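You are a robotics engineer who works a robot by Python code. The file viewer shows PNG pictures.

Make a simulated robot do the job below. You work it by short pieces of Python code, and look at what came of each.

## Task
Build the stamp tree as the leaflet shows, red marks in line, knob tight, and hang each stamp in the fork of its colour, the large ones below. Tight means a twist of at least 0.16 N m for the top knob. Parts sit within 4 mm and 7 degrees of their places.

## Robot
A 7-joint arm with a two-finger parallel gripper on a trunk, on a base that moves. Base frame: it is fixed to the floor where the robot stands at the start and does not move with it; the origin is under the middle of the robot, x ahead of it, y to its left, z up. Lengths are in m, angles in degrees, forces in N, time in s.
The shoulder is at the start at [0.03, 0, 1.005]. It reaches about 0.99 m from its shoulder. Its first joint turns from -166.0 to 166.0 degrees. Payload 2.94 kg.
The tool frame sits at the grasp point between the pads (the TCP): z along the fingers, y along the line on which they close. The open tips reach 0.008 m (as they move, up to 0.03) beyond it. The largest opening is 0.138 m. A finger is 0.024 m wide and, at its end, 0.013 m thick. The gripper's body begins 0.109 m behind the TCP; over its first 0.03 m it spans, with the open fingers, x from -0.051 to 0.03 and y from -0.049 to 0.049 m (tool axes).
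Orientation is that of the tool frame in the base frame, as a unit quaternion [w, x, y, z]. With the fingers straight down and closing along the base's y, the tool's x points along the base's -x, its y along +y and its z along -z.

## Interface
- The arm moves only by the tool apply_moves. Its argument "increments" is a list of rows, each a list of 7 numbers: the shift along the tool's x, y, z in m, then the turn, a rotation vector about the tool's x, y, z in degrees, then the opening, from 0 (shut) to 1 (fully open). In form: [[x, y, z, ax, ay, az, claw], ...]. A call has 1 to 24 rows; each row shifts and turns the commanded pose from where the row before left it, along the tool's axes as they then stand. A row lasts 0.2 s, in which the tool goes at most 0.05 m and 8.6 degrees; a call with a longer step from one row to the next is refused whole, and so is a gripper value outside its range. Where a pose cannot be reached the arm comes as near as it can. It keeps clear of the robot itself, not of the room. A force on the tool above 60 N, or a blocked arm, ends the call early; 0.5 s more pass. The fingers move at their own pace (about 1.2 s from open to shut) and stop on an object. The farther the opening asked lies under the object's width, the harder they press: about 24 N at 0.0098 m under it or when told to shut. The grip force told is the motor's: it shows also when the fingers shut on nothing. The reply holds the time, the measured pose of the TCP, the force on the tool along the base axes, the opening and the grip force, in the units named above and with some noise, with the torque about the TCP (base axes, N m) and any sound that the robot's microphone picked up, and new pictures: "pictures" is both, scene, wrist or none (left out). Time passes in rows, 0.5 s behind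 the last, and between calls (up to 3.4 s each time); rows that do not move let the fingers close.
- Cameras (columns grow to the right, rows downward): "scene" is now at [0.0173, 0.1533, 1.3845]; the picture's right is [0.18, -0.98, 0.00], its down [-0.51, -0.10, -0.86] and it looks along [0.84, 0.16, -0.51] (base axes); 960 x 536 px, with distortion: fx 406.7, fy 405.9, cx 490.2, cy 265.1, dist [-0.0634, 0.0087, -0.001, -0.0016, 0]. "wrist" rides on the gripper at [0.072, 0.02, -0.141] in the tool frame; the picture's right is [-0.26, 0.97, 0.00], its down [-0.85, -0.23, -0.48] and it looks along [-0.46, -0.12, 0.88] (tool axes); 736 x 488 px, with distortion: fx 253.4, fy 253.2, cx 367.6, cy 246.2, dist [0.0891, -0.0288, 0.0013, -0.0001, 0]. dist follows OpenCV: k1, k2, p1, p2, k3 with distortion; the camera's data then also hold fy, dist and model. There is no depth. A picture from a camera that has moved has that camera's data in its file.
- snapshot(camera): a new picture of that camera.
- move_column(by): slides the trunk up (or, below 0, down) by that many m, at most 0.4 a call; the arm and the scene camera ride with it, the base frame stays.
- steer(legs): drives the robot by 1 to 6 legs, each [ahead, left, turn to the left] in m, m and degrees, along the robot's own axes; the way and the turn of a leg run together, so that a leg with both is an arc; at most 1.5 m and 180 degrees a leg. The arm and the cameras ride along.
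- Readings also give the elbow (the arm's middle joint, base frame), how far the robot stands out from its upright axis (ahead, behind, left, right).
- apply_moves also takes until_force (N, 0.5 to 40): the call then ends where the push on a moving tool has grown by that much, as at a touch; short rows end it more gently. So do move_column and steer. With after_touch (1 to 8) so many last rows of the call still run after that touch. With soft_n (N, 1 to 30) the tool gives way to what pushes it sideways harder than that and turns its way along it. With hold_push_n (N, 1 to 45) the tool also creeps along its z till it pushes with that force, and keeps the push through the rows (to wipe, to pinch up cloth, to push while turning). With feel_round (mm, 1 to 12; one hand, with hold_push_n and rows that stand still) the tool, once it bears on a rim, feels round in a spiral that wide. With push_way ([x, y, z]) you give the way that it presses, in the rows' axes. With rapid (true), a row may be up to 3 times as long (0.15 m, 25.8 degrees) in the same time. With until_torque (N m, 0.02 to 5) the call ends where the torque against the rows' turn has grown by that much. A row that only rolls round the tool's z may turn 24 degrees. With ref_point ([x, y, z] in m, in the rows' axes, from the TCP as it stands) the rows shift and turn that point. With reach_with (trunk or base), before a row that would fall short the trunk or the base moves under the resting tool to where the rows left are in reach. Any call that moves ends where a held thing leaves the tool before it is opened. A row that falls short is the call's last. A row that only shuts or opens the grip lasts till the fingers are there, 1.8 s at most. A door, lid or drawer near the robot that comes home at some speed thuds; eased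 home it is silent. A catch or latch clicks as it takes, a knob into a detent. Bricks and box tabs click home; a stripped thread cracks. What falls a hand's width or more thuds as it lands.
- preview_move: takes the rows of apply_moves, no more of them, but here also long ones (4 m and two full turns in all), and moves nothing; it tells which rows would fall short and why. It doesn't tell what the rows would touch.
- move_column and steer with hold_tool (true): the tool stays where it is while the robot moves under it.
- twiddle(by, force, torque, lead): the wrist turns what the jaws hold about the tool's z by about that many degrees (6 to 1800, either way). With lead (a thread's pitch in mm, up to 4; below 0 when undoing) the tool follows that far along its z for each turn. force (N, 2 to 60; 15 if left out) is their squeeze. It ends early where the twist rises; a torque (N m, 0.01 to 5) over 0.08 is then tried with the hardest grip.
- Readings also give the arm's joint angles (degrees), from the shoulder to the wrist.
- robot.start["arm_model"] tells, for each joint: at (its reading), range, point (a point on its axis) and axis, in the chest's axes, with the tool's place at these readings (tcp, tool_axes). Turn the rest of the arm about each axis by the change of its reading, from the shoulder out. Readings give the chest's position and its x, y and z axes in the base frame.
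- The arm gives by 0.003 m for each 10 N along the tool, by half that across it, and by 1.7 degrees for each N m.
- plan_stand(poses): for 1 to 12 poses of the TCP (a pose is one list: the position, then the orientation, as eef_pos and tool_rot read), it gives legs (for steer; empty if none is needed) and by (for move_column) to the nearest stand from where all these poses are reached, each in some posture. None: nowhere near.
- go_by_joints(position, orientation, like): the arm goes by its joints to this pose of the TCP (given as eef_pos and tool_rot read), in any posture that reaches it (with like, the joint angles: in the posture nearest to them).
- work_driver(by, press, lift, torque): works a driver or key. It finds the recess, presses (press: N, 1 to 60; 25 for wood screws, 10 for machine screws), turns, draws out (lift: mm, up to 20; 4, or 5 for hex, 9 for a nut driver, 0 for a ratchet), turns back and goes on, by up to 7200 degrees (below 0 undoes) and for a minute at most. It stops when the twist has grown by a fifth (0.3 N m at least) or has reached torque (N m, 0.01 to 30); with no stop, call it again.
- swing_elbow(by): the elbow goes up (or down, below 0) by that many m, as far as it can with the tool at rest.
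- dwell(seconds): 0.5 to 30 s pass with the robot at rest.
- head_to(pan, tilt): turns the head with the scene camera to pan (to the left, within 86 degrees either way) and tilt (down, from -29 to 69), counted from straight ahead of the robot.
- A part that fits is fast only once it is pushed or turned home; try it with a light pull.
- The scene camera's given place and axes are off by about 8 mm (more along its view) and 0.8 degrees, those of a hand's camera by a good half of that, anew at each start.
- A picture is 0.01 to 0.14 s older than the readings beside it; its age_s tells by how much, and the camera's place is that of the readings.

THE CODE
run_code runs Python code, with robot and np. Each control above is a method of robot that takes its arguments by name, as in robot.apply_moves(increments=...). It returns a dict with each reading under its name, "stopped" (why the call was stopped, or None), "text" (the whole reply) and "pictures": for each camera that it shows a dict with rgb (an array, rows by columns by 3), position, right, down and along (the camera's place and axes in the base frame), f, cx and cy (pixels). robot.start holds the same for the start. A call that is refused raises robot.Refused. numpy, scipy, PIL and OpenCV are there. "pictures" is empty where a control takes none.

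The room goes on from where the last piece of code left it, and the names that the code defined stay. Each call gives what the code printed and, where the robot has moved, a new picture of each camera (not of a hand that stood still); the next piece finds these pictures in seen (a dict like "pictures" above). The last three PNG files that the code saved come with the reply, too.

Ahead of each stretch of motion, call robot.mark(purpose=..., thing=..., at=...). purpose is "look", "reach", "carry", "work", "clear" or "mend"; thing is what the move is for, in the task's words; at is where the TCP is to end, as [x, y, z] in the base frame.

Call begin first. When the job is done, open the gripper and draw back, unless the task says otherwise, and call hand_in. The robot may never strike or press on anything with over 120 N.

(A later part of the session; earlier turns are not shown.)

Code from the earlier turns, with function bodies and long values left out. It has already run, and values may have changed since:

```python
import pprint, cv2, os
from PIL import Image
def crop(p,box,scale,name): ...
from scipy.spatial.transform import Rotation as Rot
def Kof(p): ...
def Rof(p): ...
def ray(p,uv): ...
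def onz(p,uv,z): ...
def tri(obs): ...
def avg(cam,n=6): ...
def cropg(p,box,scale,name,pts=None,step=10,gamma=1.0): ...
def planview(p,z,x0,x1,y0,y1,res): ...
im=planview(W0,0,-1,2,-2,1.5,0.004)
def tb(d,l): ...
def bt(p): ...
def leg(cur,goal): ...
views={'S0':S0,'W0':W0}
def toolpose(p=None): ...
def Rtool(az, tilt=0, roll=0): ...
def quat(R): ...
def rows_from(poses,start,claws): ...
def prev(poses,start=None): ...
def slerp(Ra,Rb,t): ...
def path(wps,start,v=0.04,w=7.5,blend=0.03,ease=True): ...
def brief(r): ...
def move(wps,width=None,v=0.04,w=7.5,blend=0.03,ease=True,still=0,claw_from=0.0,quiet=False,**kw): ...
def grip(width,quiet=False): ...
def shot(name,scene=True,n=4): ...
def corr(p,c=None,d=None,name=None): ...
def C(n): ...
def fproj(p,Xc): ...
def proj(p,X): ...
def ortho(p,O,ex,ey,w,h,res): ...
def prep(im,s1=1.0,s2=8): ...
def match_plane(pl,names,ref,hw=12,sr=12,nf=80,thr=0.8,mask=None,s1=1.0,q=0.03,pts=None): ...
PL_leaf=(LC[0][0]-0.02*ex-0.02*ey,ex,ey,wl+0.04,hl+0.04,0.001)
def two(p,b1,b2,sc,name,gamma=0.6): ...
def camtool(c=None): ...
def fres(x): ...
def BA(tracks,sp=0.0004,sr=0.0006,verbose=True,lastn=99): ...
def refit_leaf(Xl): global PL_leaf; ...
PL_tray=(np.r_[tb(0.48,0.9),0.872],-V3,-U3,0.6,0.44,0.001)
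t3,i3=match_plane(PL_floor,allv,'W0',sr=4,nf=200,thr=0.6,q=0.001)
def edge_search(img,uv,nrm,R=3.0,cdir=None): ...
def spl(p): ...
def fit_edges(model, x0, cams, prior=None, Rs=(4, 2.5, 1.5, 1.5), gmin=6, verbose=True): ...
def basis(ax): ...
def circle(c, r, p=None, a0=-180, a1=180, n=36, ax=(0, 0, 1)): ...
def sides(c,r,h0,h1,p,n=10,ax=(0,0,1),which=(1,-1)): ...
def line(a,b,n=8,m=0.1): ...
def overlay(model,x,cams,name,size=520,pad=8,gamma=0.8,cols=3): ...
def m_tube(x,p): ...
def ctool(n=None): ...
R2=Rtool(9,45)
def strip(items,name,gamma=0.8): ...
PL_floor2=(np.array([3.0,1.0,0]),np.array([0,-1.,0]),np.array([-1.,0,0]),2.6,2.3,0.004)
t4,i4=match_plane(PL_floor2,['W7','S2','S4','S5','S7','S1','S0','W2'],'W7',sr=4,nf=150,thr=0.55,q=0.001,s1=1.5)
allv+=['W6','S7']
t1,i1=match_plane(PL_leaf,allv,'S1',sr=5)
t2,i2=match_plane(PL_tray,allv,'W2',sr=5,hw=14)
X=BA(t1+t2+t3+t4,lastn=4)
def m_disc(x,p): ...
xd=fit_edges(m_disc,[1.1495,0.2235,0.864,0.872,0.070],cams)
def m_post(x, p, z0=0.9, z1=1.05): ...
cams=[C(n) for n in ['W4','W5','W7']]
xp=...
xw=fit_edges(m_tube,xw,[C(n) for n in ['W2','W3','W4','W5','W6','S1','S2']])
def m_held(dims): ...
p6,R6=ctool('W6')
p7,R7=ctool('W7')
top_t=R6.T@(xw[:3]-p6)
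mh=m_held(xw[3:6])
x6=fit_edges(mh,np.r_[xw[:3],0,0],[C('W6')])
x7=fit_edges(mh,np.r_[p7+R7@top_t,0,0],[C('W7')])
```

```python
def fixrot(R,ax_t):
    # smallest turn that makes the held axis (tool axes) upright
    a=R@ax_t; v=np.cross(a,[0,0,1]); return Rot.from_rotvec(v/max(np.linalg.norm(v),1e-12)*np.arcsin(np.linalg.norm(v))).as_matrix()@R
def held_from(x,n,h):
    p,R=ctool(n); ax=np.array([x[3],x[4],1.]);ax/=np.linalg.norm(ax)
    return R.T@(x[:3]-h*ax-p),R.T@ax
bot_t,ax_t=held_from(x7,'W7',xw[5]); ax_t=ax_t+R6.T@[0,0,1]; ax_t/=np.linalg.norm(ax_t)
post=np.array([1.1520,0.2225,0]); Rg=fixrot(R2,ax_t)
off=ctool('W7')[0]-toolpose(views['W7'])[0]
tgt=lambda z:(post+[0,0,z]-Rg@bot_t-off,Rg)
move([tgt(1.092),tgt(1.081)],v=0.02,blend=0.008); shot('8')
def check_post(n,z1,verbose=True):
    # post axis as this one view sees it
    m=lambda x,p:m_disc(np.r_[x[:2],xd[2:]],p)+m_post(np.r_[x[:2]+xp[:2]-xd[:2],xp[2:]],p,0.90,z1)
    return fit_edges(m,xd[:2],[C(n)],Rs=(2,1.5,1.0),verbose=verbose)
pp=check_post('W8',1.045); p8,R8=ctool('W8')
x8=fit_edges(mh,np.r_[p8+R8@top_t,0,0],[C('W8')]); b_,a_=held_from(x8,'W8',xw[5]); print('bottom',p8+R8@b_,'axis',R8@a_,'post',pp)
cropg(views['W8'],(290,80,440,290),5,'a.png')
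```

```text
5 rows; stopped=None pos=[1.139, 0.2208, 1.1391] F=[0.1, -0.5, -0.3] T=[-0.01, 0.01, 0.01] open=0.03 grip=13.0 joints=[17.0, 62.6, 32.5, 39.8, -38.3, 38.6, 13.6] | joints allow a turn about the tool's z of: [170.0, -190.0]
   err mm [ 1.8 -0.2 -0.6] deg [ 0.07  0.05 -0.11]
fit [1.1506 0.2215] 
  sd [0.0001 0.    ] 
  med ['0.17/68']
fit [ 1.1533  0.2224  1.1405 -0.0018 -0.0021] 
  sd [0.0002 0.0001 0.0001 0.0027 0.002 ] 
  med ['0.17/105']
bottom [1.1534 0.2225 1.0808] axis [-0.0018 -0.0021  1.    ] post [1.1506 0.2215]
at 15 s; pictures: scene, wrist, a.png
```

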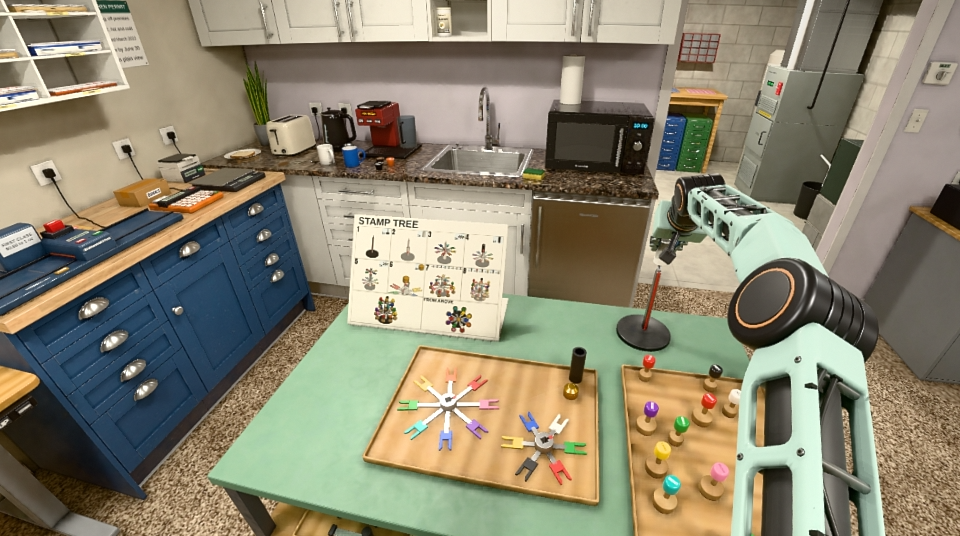

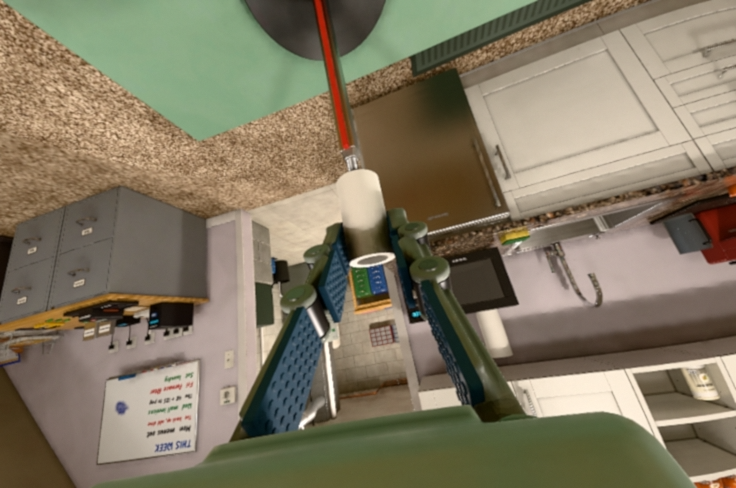

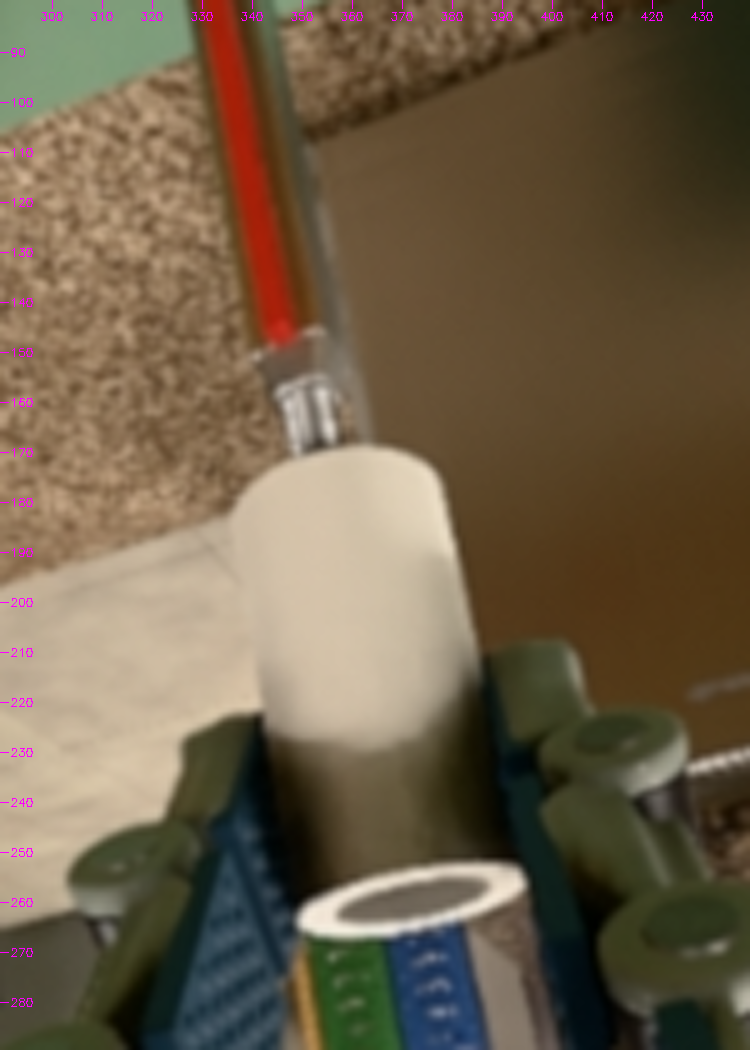

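```python
p,R=toolpose(); d=np.array([-0.0024,-0.001,0])
r=move([(p+d+[0,0,-0.008],R),(p+d+[0,0,-0.04],R)],v=0.01,blend=0.003,until_force=5,ease=False)
if not r['stopped']:
    p1,_=toolpose(); print('drift',p1-(p+d))
    r=move([(p+d+[0,0,-0.19],R)],v=0.02)
    shot('9',scene=False)
    print('bottom now',toolpose()[0]+toolpose()[1]@b_)
    if not r['stopped'] and np.linalg.norm(r['ft_force'])<5:
        p1,R1_=toolpose(); r=move([(p1+[0,0,-0.016],R1_)],v=0.002,until_force=3,ease=False)
        print('bottom now',toolpose()[0]+toolpose()[1]@b_)
```

```text
5 rows; stopped=None pos=[1.1384, 0.2199, 1.0963] F=[0.3, 0.1, 0.4] T=[0.01, 0.0, 0.01] open=0.03 grip=12.5 joints=[17.2, 63.7, 30.3, 43.7, -38.9, 33.9, 15.9] | joints allow a turn about the tool's z of: [190.0, -200.0]
   err mm [-0.8  1.   0.5] deg [-0.18  0.3   0.01]
drift [-0.0008  0.001  -0.0395]
9 rows; stopped=None pos=[1.1381, 0.2171, 0.9454] F=[-0.7, 0.1, -1.0] T=[0.01, -0.02, 0.0] open=0.03 grip=12.4 joints=[15.8, 75.1, 24.1, 45.6, -44.3, 19.5, 23.4] | joints allow a turn about the tool's z of: [200.0, -200.0]
   err mm [ 0.1 -1.7 -0.1] deg [ 0.03 -0.21 -0.05]
bottom now [1.1513 0.2198 0.8907]
8 rows; stopped=stopped in row 5: the force on the tool changed by as much as was asked; the commanded pose now lies on the row's line, as far along as the tool got pos=[1.1393, 0.218, 0.9416] F=[-0.8, 0.5, -0.1] T=[-0.01, 0.01, 0.02] open=0.03 grip=13.1 joints=[15.7, 75.6, 24.0, 45.2, -44.2, 19.4, 23.3] | joints allow a turn about the tool's z of: [200.0, -200.0] | stopped in row 5: the force on the tool changed by as much as was asked; the commanded pose now lies on the row's line, as far along as the tool got
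   err mm [ 0.9 -0.4 12.1] deg [-0.03  0.14  0.09]
bottom now [1.152  0.2194 0.8868]
at 22 s; pictures: scene, wrist
```

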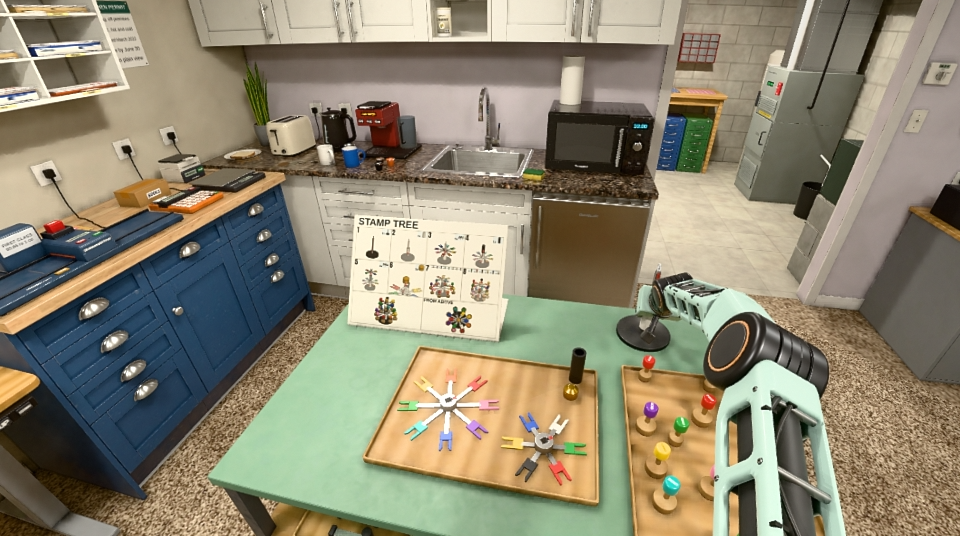

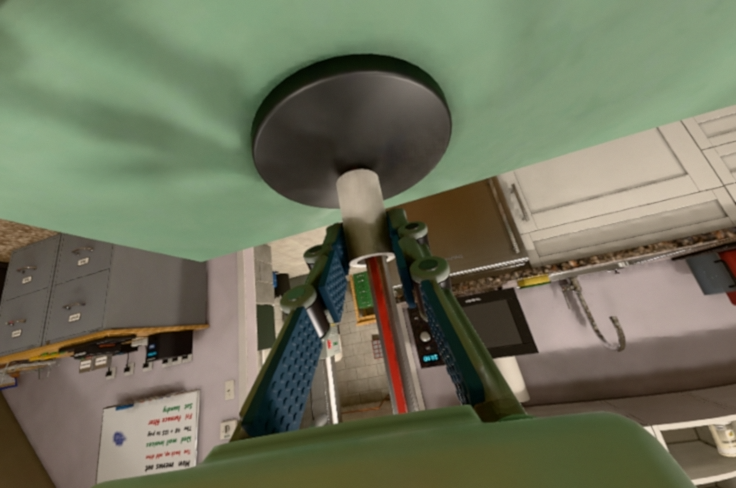

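```python
shot('10',scene=False)
for n in ['W9','W10']:
    c=C(n); m=lambda x,p:[circle([x[0],x[1],x[2]],xd[4],p,-80,80,30),circle([x[0],x[1],x[2]+xd[3]-xd[2]],xd[4],p,100,150,10),circle([x[0],x[1],x[2]+xd[3]-xd[2]],xd[4],p,210,260,10)]
    xx=fit_edges(m,xd[:3],[c]); p_,R_=ctool(n)
    x9=fit_edges(mh,np.r_[p_+R_@top_t,0,0],[c]); print(n,'spacer bottom above table',x9[2]-xw[5]-xx[2],'offset',x9[:2]-xx[:2])
strip([('W9',(310,130,420,280),5),('W10',(310,130,420,280),5)],'a.png',gamma=0.6)
cropg(views['W10'],(345,240,440,420),6,'b.png')
```

```text
fit [1.1505 0.2221 0.8614] 
  sd [0.0001 0.0001 0.0001] 
  med ['0.09/50']
fit [ 1.151   0.2196  0.9504 -0.0034 -0.005 ] 
  sd [0.0003 0.0001 0.0001 0.0031 0.0021] 
  med ['0.19/98']
W9 spacer bottom above table 0.029263825063069238 offset [ 0.0005 -0.0025]
fit [1.1512 0.2214 0.8612] 
  sd [0.0001 0.0001 0.0001] 
  med ['0.12/50']
fit [ 1.1518  0.2193  0.9465 -0.0005 -0.0029] 
  sd [0.0003 0.0001 0.0001 0.003  0.0022] 
  med ['0.20/99']
W10 spacer bottom above table 0.025563097089982945 offset [ 0.0006 -0.0021]
at 22 s; pictures: a.png, b.png
```

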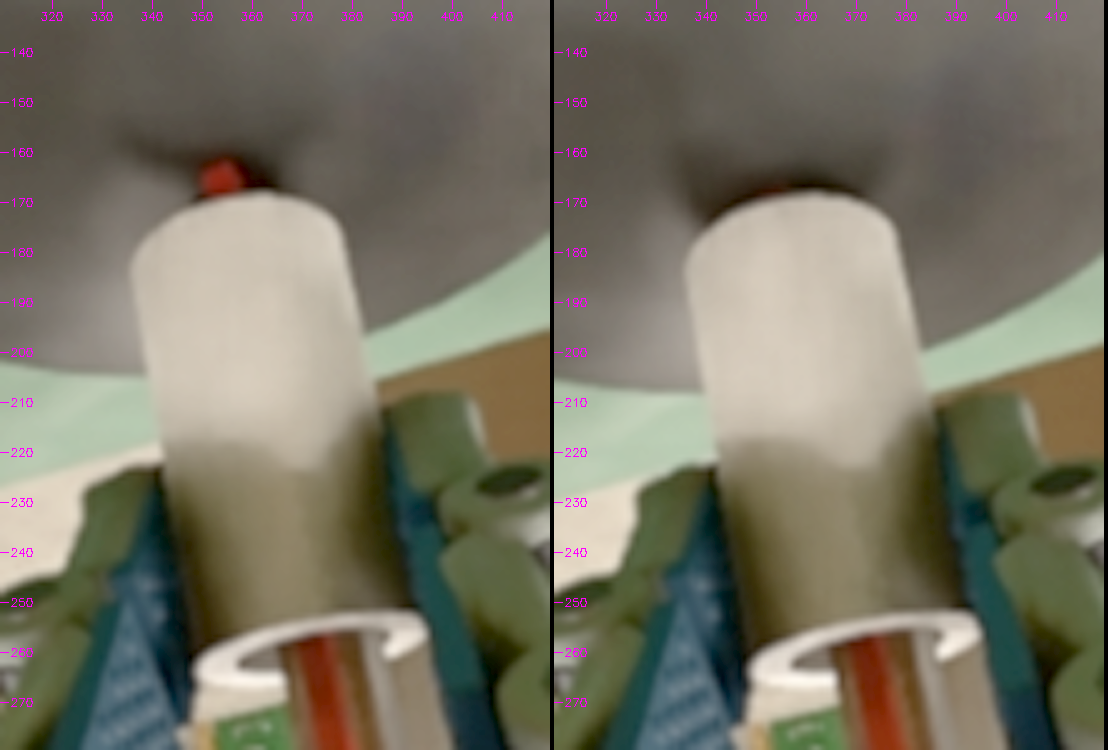

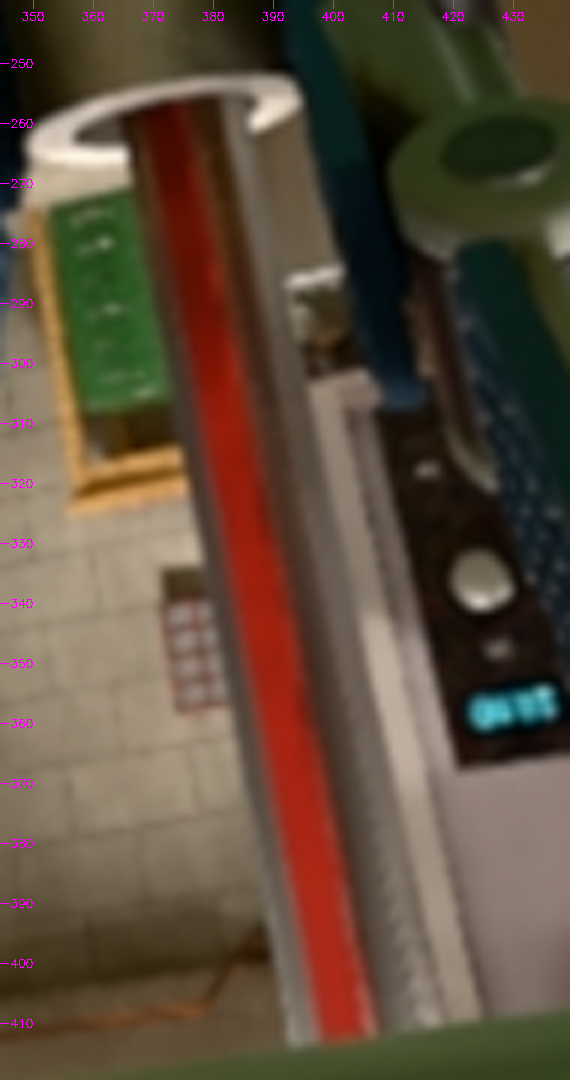

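```python
p1,R1_=toolpose()
r=move([(p1+[-0.0005,0.0019,-0.002],R1_),(p1+[-0.0005,0.0019,-0.011],R1_)],v=0.002,until_force=5,ease=False,blend=0)
shot('11',scene=False); n='W11'; c=C(n)
xx=fit_edges(m,xd[:3],[c]); p_,R_=ctool(n)
x9=fit_edges(mh,np.r_[p_+R_@top_t,0,0],[c]); print(n,'spacer bottom above table',x9[2]-xw[5]-xx[2],'offset',x9[:2]-xx[:2])
cropg(views['W11'],(300,120,430,290),6,'a.png',gamma=0.6)
```

```text
6 rows; stopped=stopped in row 6: the force on the tool changed by as much as was asked; the commanded pose now lies on the row's line, as far along as the tool got pos=[1.1399, 0.2191, 0.9367] F=[-2.6, -0.1, 1.6] T=[-0.03, 0.02, 0.04] open=0.03 grip=12.5 joints=[15.3, 76.3, 23.6, 44.6, -44.2, 19.2, 23.4] | joints allow a turn about the tool's z of: [200.0, -200.0] | stopped in row 6: the force on the tool changed by as much as was asked; the commanded pose now lies on the row's line, as far along as the tool got
   err mm [0.2 0.1 3.8] deg [ 0.    0.03 -0.01]
fit [1.151  0.2221 0.8594] 
  sd [0.0001 0.0001 0.0001] 
  med ['0.13/50']
fit [ 1.1515  0.2214  0.9393 -0.0005 -0.0022] 
  sd [0.0003 0.0001 0.0001 0.003  0.0021] 
  med ['0.21/101']
W11 spacer bottom above table 0.02023624499521448 offset [ 0.0005 -0.0008]
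at 23 s; pictures: scene, wrist, a.png
```

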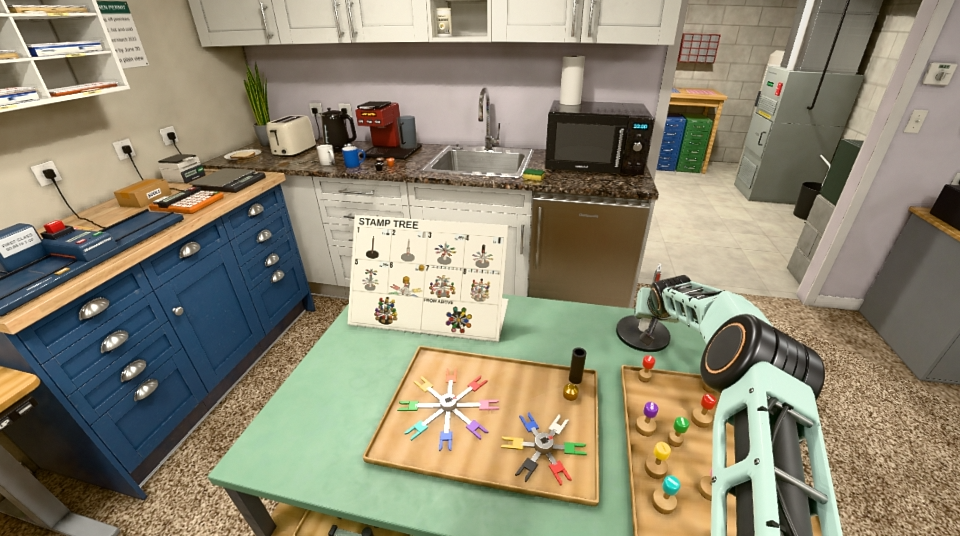

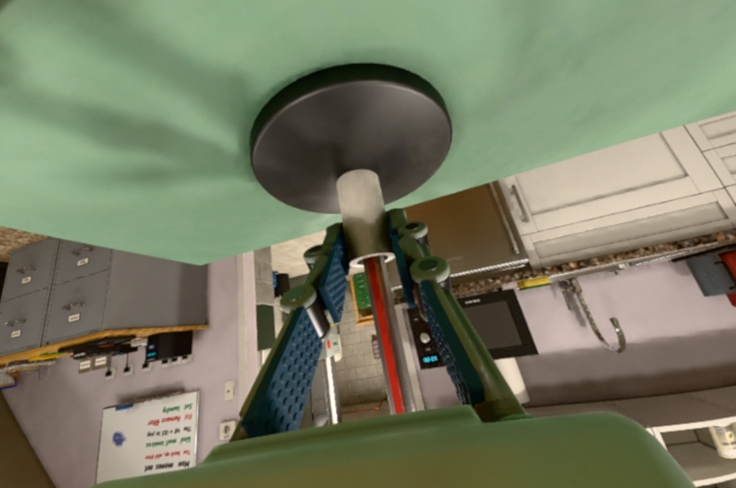

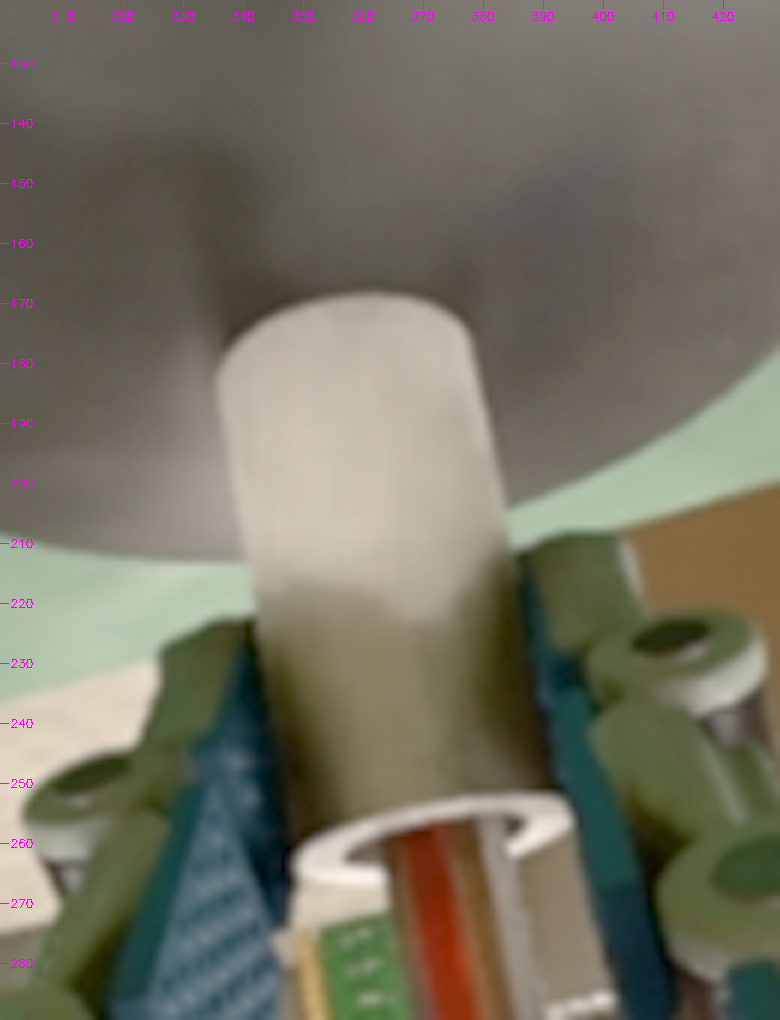

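```python
ZT=0.860
cs0=C('S0');cs2=C('S7');cw2=C('W2');cw7=C('W7')
for k,(c_,uv) in {'nl':(cs0,(121,369)),'nr':(cs0,(716,346)),'fr':(cs0,(609,203)),'fr7':(cw7,(195,150)),'frS':(cs2,(731,317.5)),'nlS':(cs2,(209,473)),'trayB nr':(cw2,(68,237.5))}.items(): print(k,onz(c_,uv,ZT+(0.012 if 'tray' in k else 0)))
# profile across the post in the closest views
import matplotlib; matplotlib.use('Agg'); import matplotlib.pyplot as plt
fig,axs=plt.subplots(4,2,figsize=(14,12))
for a,(n,z0,z1) in zip(axs,[('W11',0.965,1.0),('W8',1.0,1.05),('W7',1.0,1.05),('W5',0.96,1.04)]):
    c=C(n); ctr=np.array([1.1512,0.2221,0]); d=ctr-c['position'];d[2]=0;d/=np.linalg.norm(d); l=np.array([-d[1],d[0],0])
    im,ok=ortho(c,ctr-0.014*l+[0,0,z1],l,np.array([0,0,-1.]),0.028,z1-z0,0.0001)
    a[0].imshow(im,extent=(-14,14,z0*1000,z1*1000),aspect='auto'); a[0].set_title(n+' camera azimuth %.1f'%(np.degrees(np.arctan2(-d[1],-d[0]))%360))
    for ch,col in enumerate('rgb'): a[1].plot(np.arange(im.shape[1])*0.1-14,im[...,ch].mean(0),col)
    a[1].set_xticks(range(-14,15,2));a[1].grid()
plt.tight_layout();plt.savefig('a.png',dpi=80);plt.close()
im,ok=ortho(C('W3'),np.array([0.87,0.72,0.871]),np.array([0,-1.,0]),np.array([-1.,0,0]),0.48,0.28,0.0004); Image.fromarray(im).save('b.png')
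cropg(views['W5'],(530,0,736,165),5,'c.png')
```

```text
nl [0.3815 0.8905 0.86  ]
nr [ 0.6463 -0.1639  0.86  ]
fr [ 1.3124 -0.0028  0.86  ]
fr7 [1.3197 0.0025 0.86  ]
frS [ 1.3245 -0.003   0.86  ]
nlS [0.39   0.9011 0.86  ]
trayB nr [ 0.6441 -0.1558  0.872 ]
Traceback (most recent call last):
  File "code25", line 6, in <module>
    import matplotlib; matplotlib.use('Agg'); import matplotlib.pyplot as plt
    ^^^^^^^^^^^^^^^^^
ModuleNotFoundError: No module named 'matplotlib'
at 23 s; pictures: none, as the robot has not moved
```

```python
def postprof(items,ctr,name):
    rowsI=[]
    for n,z0,z1 in items:
        c=C(n); ctr=np.array([ctr[0],ctr[1],0]); d=ctr-c['position'];d[2]=0;dist=np.linalg.norm(d);d/=dist; l=np.array([-d[1],d[0],0])
        im,ok=ortho(c,ctr-0.014*l+[0,0,z1],l,np.array([0,0,-1.]),0.028,z1-z0,0.0001)
        pr=im.mean(0); o=np.full((300,1120,3),255,np.uint8); o[:70]=cv2.resize(im,(1120,70))
        for mm in range(-14,15):
            X_=(mm+14)*40; cv2.line(o,(X_,70),(X_,300),(200,200,200),1); cv2.putText(o,str(mm),(X_-8,295),0,0.4,(0,0,0),1)
        for ch,col in enumerate([(255,0,0),(0,160,0),(0,0,255)]): cv2.polylines(o,[np.c_[np.arange(len(pr))*4,285-pr[:,ch]*0.85].astype(np.int32)],False,col,1)
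        cv2.putText(o,n+' cam az %.1f dist %.3f'%(np.degrees(np.arctan2(-d[1],-d[0]))%360,dist),(5,90),0,0.5,(0,0,0),1); rowsI.append(o)
    Image.fromarray(np.vstack(rowsI)).save(name)
postprof([('W11',0.985,1.02),('W8',1.0,1.05),('W7',1.0,1.05),('W5',0.96,1.04)],[1.1512,0.2221],'a.png')
im,ok=ortho(C('W3'),np.array([0.87,0.72,0.871]),np.array([0,-1.,0]),np.array([-1.,0,0]),0.48,0.28,0.0004); Image.fromarray(im).save('b.png')
cropg(views['W5'],(530,0,736,165),5,'c.png')
```

```text
at 23 s; pictures: a.png, b.png, c.png
```

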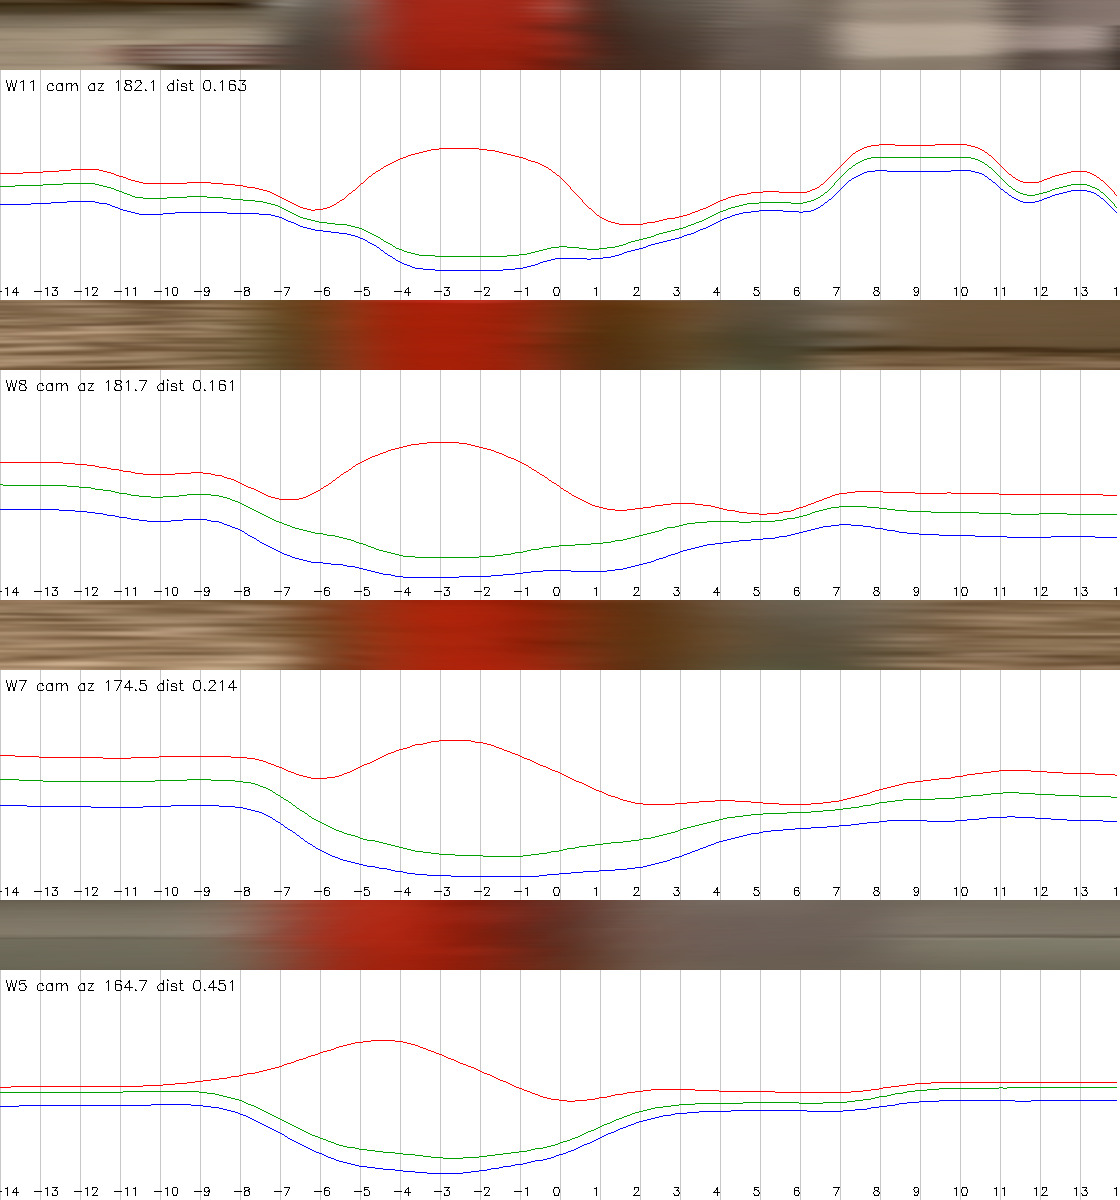

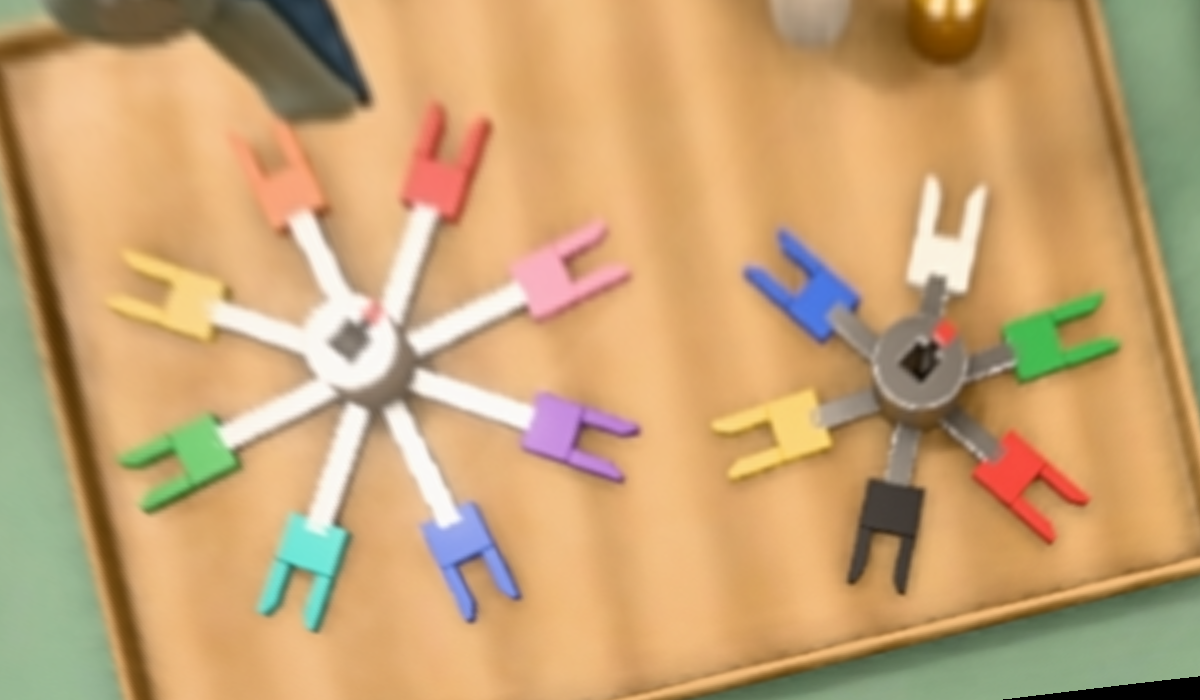

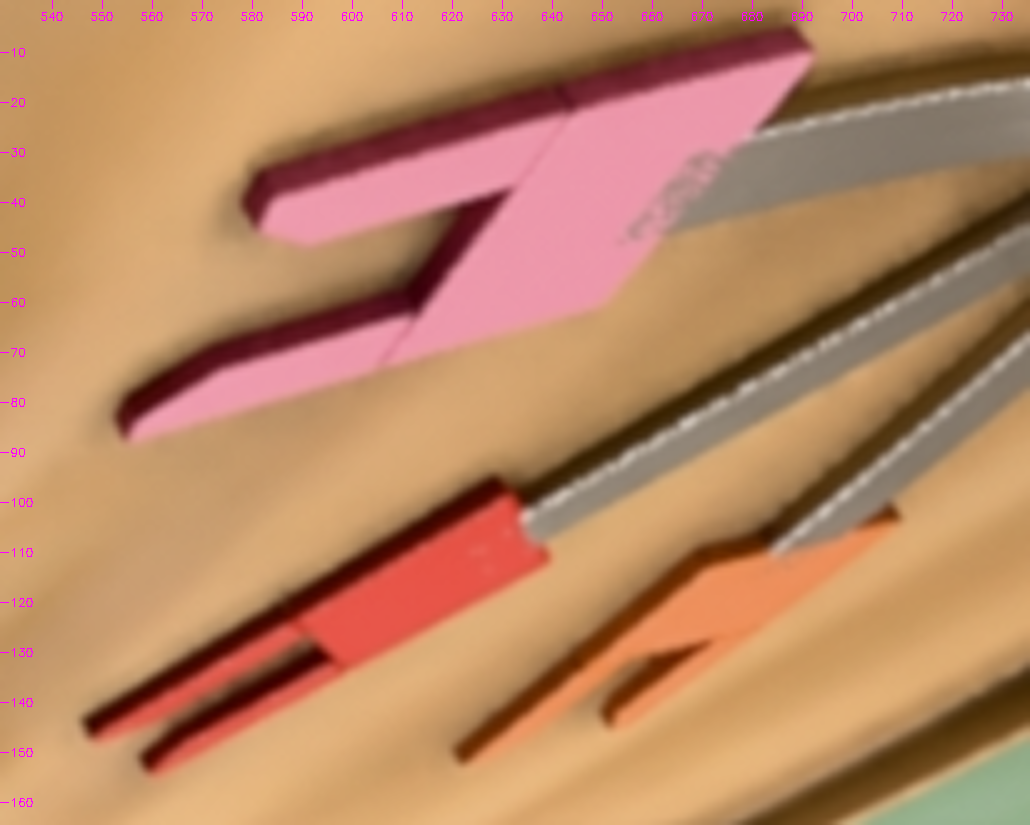

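```python
NR=np.array([0.6485,-0.162]); TH=np.radians(13.8); U=np.array([np.cos(TH),np.sin(TH)]); V=np.array([-np.sin(TH),np.cos(TH)])
hubL,e=tri([(C(n),uv) for n,uv in [('S0',(364.5,274)),('W0',(533,300.3)),('S1',(441,326.8)),('S2',(447.6,398.4)),('W2',(423.9,269.8))]]);print(hubL,e)
RL=Rtool(115,0); p,R=toolpose()
wps=[(p-0.075*R[:,2],R),(np.array([0.93,0.36,1.09]),slerp(R,RL,0.4)),(hubL+[0,0,0.095],RL)]
print(prev(wps+[(hubL+[0,0,0.015],RL)]))
robot.mark(purpose='clear',thing='white spacer',at=list(wps[0][0]))
r=grip(0.05)
if abs(r['opening']-0.05)<0.004:
    robot.mark(purpose='reach',thing='large wheel',at=list(hubL+[0,0,0.017]))
    move(wps,width=0.056,blend=0.05); shot('12')
```

```text
[0.7251 0.5718 0.8855] [array([-0.2,  0. ]), array([0.2, 0.2]), array([0.2, 0.2]), array([0.1, 0.1]), array([ 0.1, -0.1])]
every row is in reach
stopped=None pos=[1.1406, 0.2197, 0.9355] F=[-0.1, 0.5, -0.2] T=[-0.01, -0.01, 0.02] open=0.0498 grip=0.0 joints=[15.2, 76.5, 23.7, 44.3, -44.1, 19.3, 23.3] | mean force: [-0.75, 0.09, 0.56] | joints allow a turn about the tool's z of: [200.0, -200.0]
18 rows; stopped=None pos=[0.7224, 0.57, 0.9806] F=[-0.5, 0.4, -0.6] T=[-0.01, -0.03, -0.04] open=0.0556 grip=0.1 joints=[-10.1, 65.8, 50.6, 59.5, -47.4, 73.4, -46.7] | joints allow a turn about the tool's z of: [250.0, -130.0]
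   err mm [-0.7 -3.6  1.1] deg [-0.23  0.24  0.07]
at 28 s; pictures: scene, wrist
```

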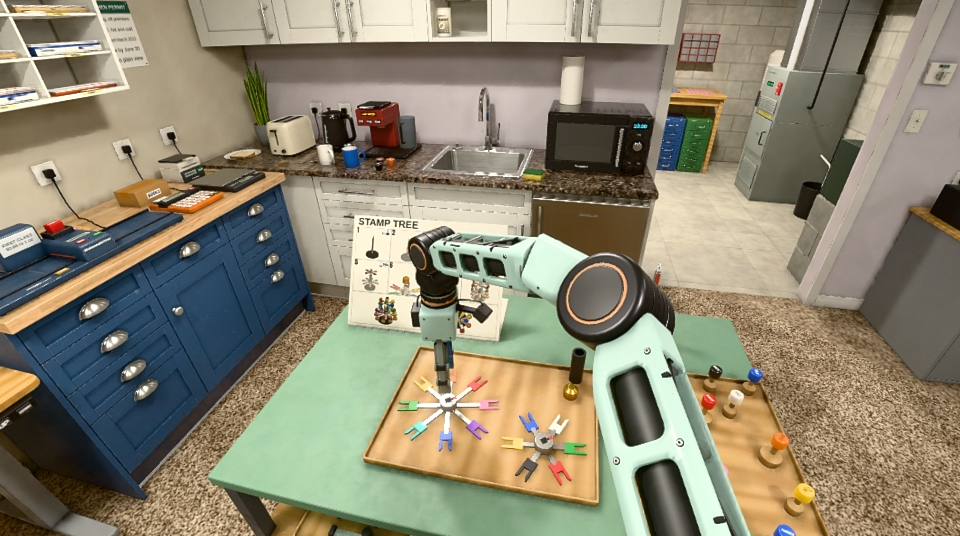

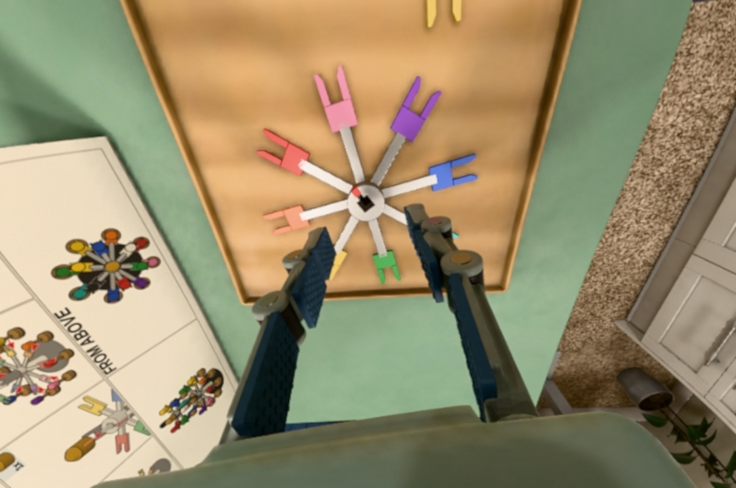

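```python
allv+=['W12']
PL_tray=(np.r_[tb(0.48,0.9),0.869],-np.r_[V,0],-np.r_[U,0],0.6,0.44,0.001)
refit_leaf(X[:len(t1)])
t1,i1=match_plane(PL_leaf,allv,'S1',sr=5);t2,i2=match_plane(PL_tray,allv,'W2',sr=5,hw=14)
t5,_=match_plane(PL_leaf,['W12','W4','W5','W6','W3','W0'],'W12',sr=4,nf=40)
X=BA(t1+t2+t3+t4+t5,lastn=4)
WD={'L':dict(n=8,g=[0.066,0.085,0.109,0.0115,0.006,0.0185,0.016]),'S':dict(n=6,g=[0.037,0.056,0.080,0.0115,0.006,0.0185,0.016])}
def wheel_segs(c,Rw,n,g,p,which=None,hub=True,spoke=0.0045):
    r1,r2,r3,hw,sw,rh,hh=g; out=[]
    for k in (range(n) if which is None else which):
        a=2*np.pi*(k+0.5)/n; e=Rw@[np.cos(a),np.sin(a),0]; f=Rw@[-np.sin(a),np.cos(a),0]
        Q=lambda r,t:c+r*e+t*f
        for s_ in (1,-1):
            out+=[line(Q(r1,s_*hw),Q(r3,s_*hw),8),line(Q(r2,s_*sw),Q(r3-0.007,s_*sw),3,0.25),line(Q(r1,s_*(spoke+0.001)),Q(r1,s_*hw),1,0.5),line(Q(r3,s_*(hw-0.0025)),Q(r3,s_*hw),1,0.5)]
        out.append(line(Q(r2,-sw),Q(r2,sw),2,0.35))
    if hub: out.append(circle(c+hh*Rw[:,2],rh,p,n=30,ax=Rw[:,2]))
    return out
def Rwheel(x): return Rot.from_rotvec([x[4],x[5],0]).as_matrix()@Rot.from_euler('z',x[3]).as_matrix()
mL=lambda x,p:wheel_segs(x[:3],Rwheel([0,0,0,x[3],0,0]),8,x[4:],p)
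cams=[C(n) for n in ['W12','W3','W2','S1','S4']]
xL=fit_edges(mL,np.r_[hubL[:2],0.869,np.radians(-42.5),WD['L']['g']],cams,Rs=(2.5,2,1.5,1.2)); print(np.degrees(xL[3]))
overlay(mL,xL,cams[:1],'a.png',size=1100)
im,ok=ortho(C('W12'),np.r_[xL[:2]+0.025,xL[2]+xL[10]],np.array([0,-1.,0]),np.array([-1.,0,0]),0.05,0.05,0.00006); Image.fromarray(im).save('b.png')
cropg(np.rot90(views['W12']['rgb'],1).copy(),(130,500,488,736),3,'c.png',step=1000)
```

```text
it 37 cost 556 cam in tool [  73.0794   20.2107 -138.9668]
wrist deg [ 0.142 -0.107 -0.211] mm [ 0.4  -4.22  1.96] sd [0.027 0.026 0.031] [0.3  0.4  0.42]
scene deg [-0.377 -0.36   0.08 ] mm [9.48 3.4  7.64] sd [0.034 0.031 0.033] [0.48 0.67 0.54]
W6 99 med 0.03 [ 0.005  0.049 -0.009] [-0.11  0.04 -0.04]
W7 91 med 0.04 [ 0.016  0.024 -0.009] [-0.13  0.01 -0.07]
S7 132 med 0.06 [-0.007  0.006 -0.001] [ 0.28  0.16 -0.13]
W12 81 med 0.07 [0.002 0.012 0.01 ] [-0.33  0.08  0.24]
fit [ 0.7254  0.5719  0.8705 -0.7217  0.0664  0.0859  0.1082  0.0117  0.006   0.0181  0.0154] 
  sd [0.     0.     0.0001 0.0002 0.0001 0.0001 0.0001 0.     0.     0.0001 0.0001] 
  med ['0.18/218', '0.15/251', '0.17/244', '0.14/253', '0.16/250']
-41.3496127970351
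at 28 s; pictures: a.png, b.png, c.png
```

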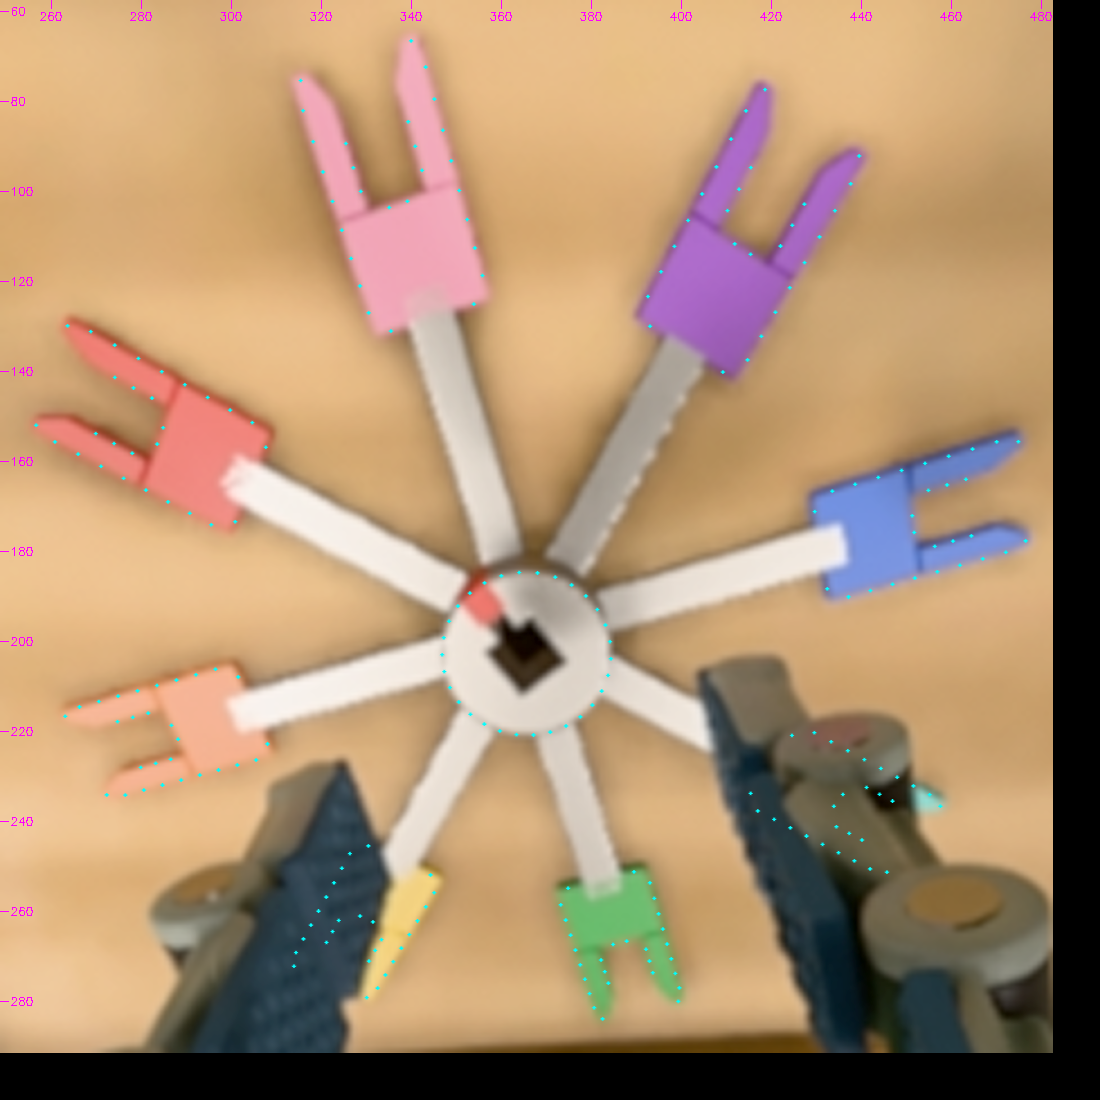

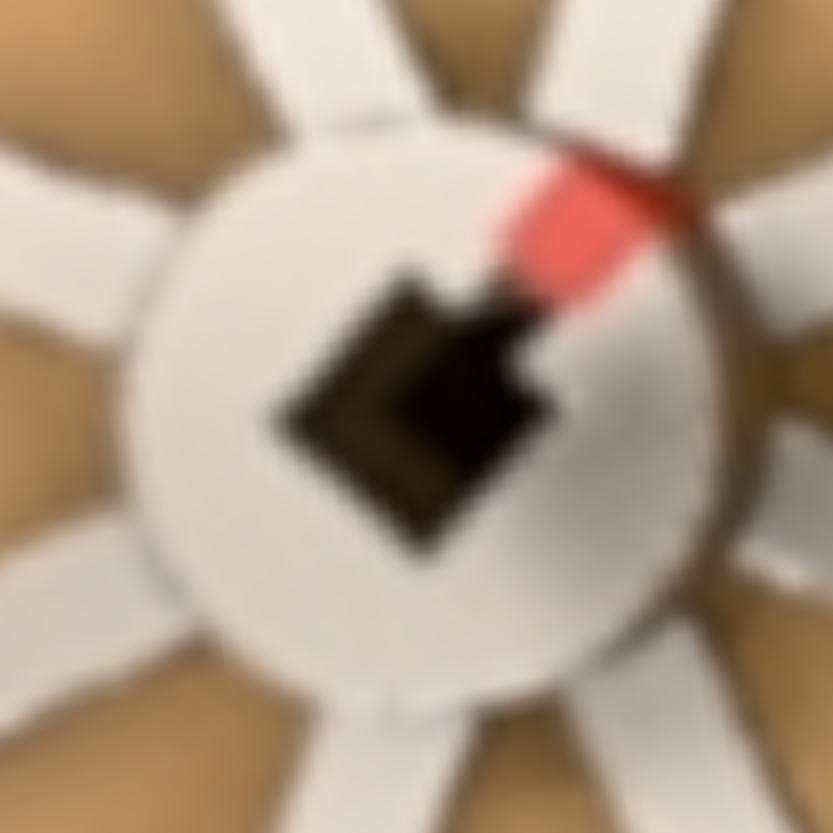

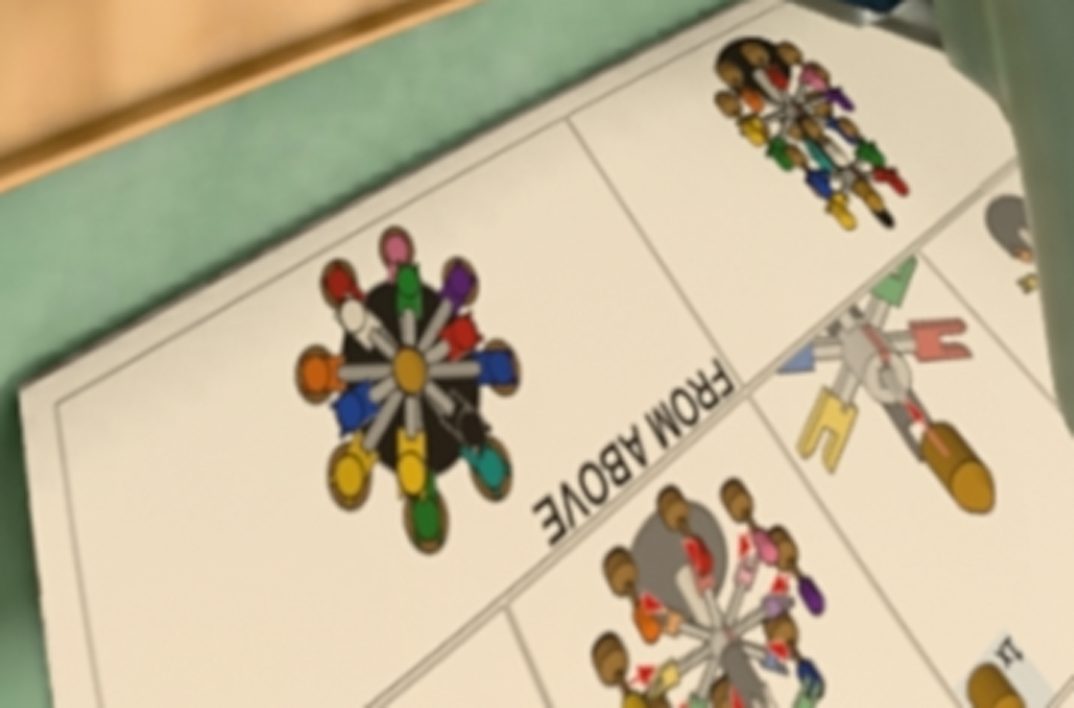

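```python
def offs(n): return ctool(n)[0]-toolpose(views[n])[0]
gL=np.r_[xL[:2],xL[2]+0.0335]
move([(gL-offs('W12'),RL)],width=0.048,v=0.022); shot('13',scene=False)
gLd=xL[4:].copy()
def fit_wheel(x0,n,g,cams,which=None,hub=True,tilt=True,Rs=(3,2,1.5,1.2),verbose=True,prior=None):
    m=lambda x,p:wheel_segs(x[:3],Rwheel(x),n,g,p,which,hub)
    pr=[0.01,0.01,0.01,0.1]+[0.05 if tilt else 1e-5]*2 if prior is None else prior
    return fit_edges(m,x0,cams,prior=pr,Rs=Rs,verbose=verbose),m
x13,m=fit_wheel(np.r_[xL[:4],0,0],8,gLd,[C('W13')],tilt=False)
p,R=ctool('W13'); print('fork plane centre in tool',R.T@(x13[:3]-p))
overlay(m,x13,[C('W13')],'a.png',size=900)
```

```text
5 rows; stopped=None pos=[0.7255, 0.5753, 0.9038] F=[-0.2, -0.1, 0.6] T=[-0.02, -0.03, 0.0] open=0.0472 grip=0.1 joints=[-11.5, 73.1, 48.5, 58.1, -51.1, 67.3, -45.7] | joints allow a turn about the tool's z of: [260.0, -130.0]
   err mm [ 1.1  1.2 -0.9] deg [-0.1  -0.17  0.02]
fit [ 0.7253  0.5711  0.8697 -0.7229 -0.     -0.    ] 
  sd [0.     0.0001 0.0001 0.0003 0.     0.    ] 
  med ['0.21/220']
fork plane centre in tool [0.001  0.0024 0.0331]
at 30 s; pictures: scene, wrist, a.png
```

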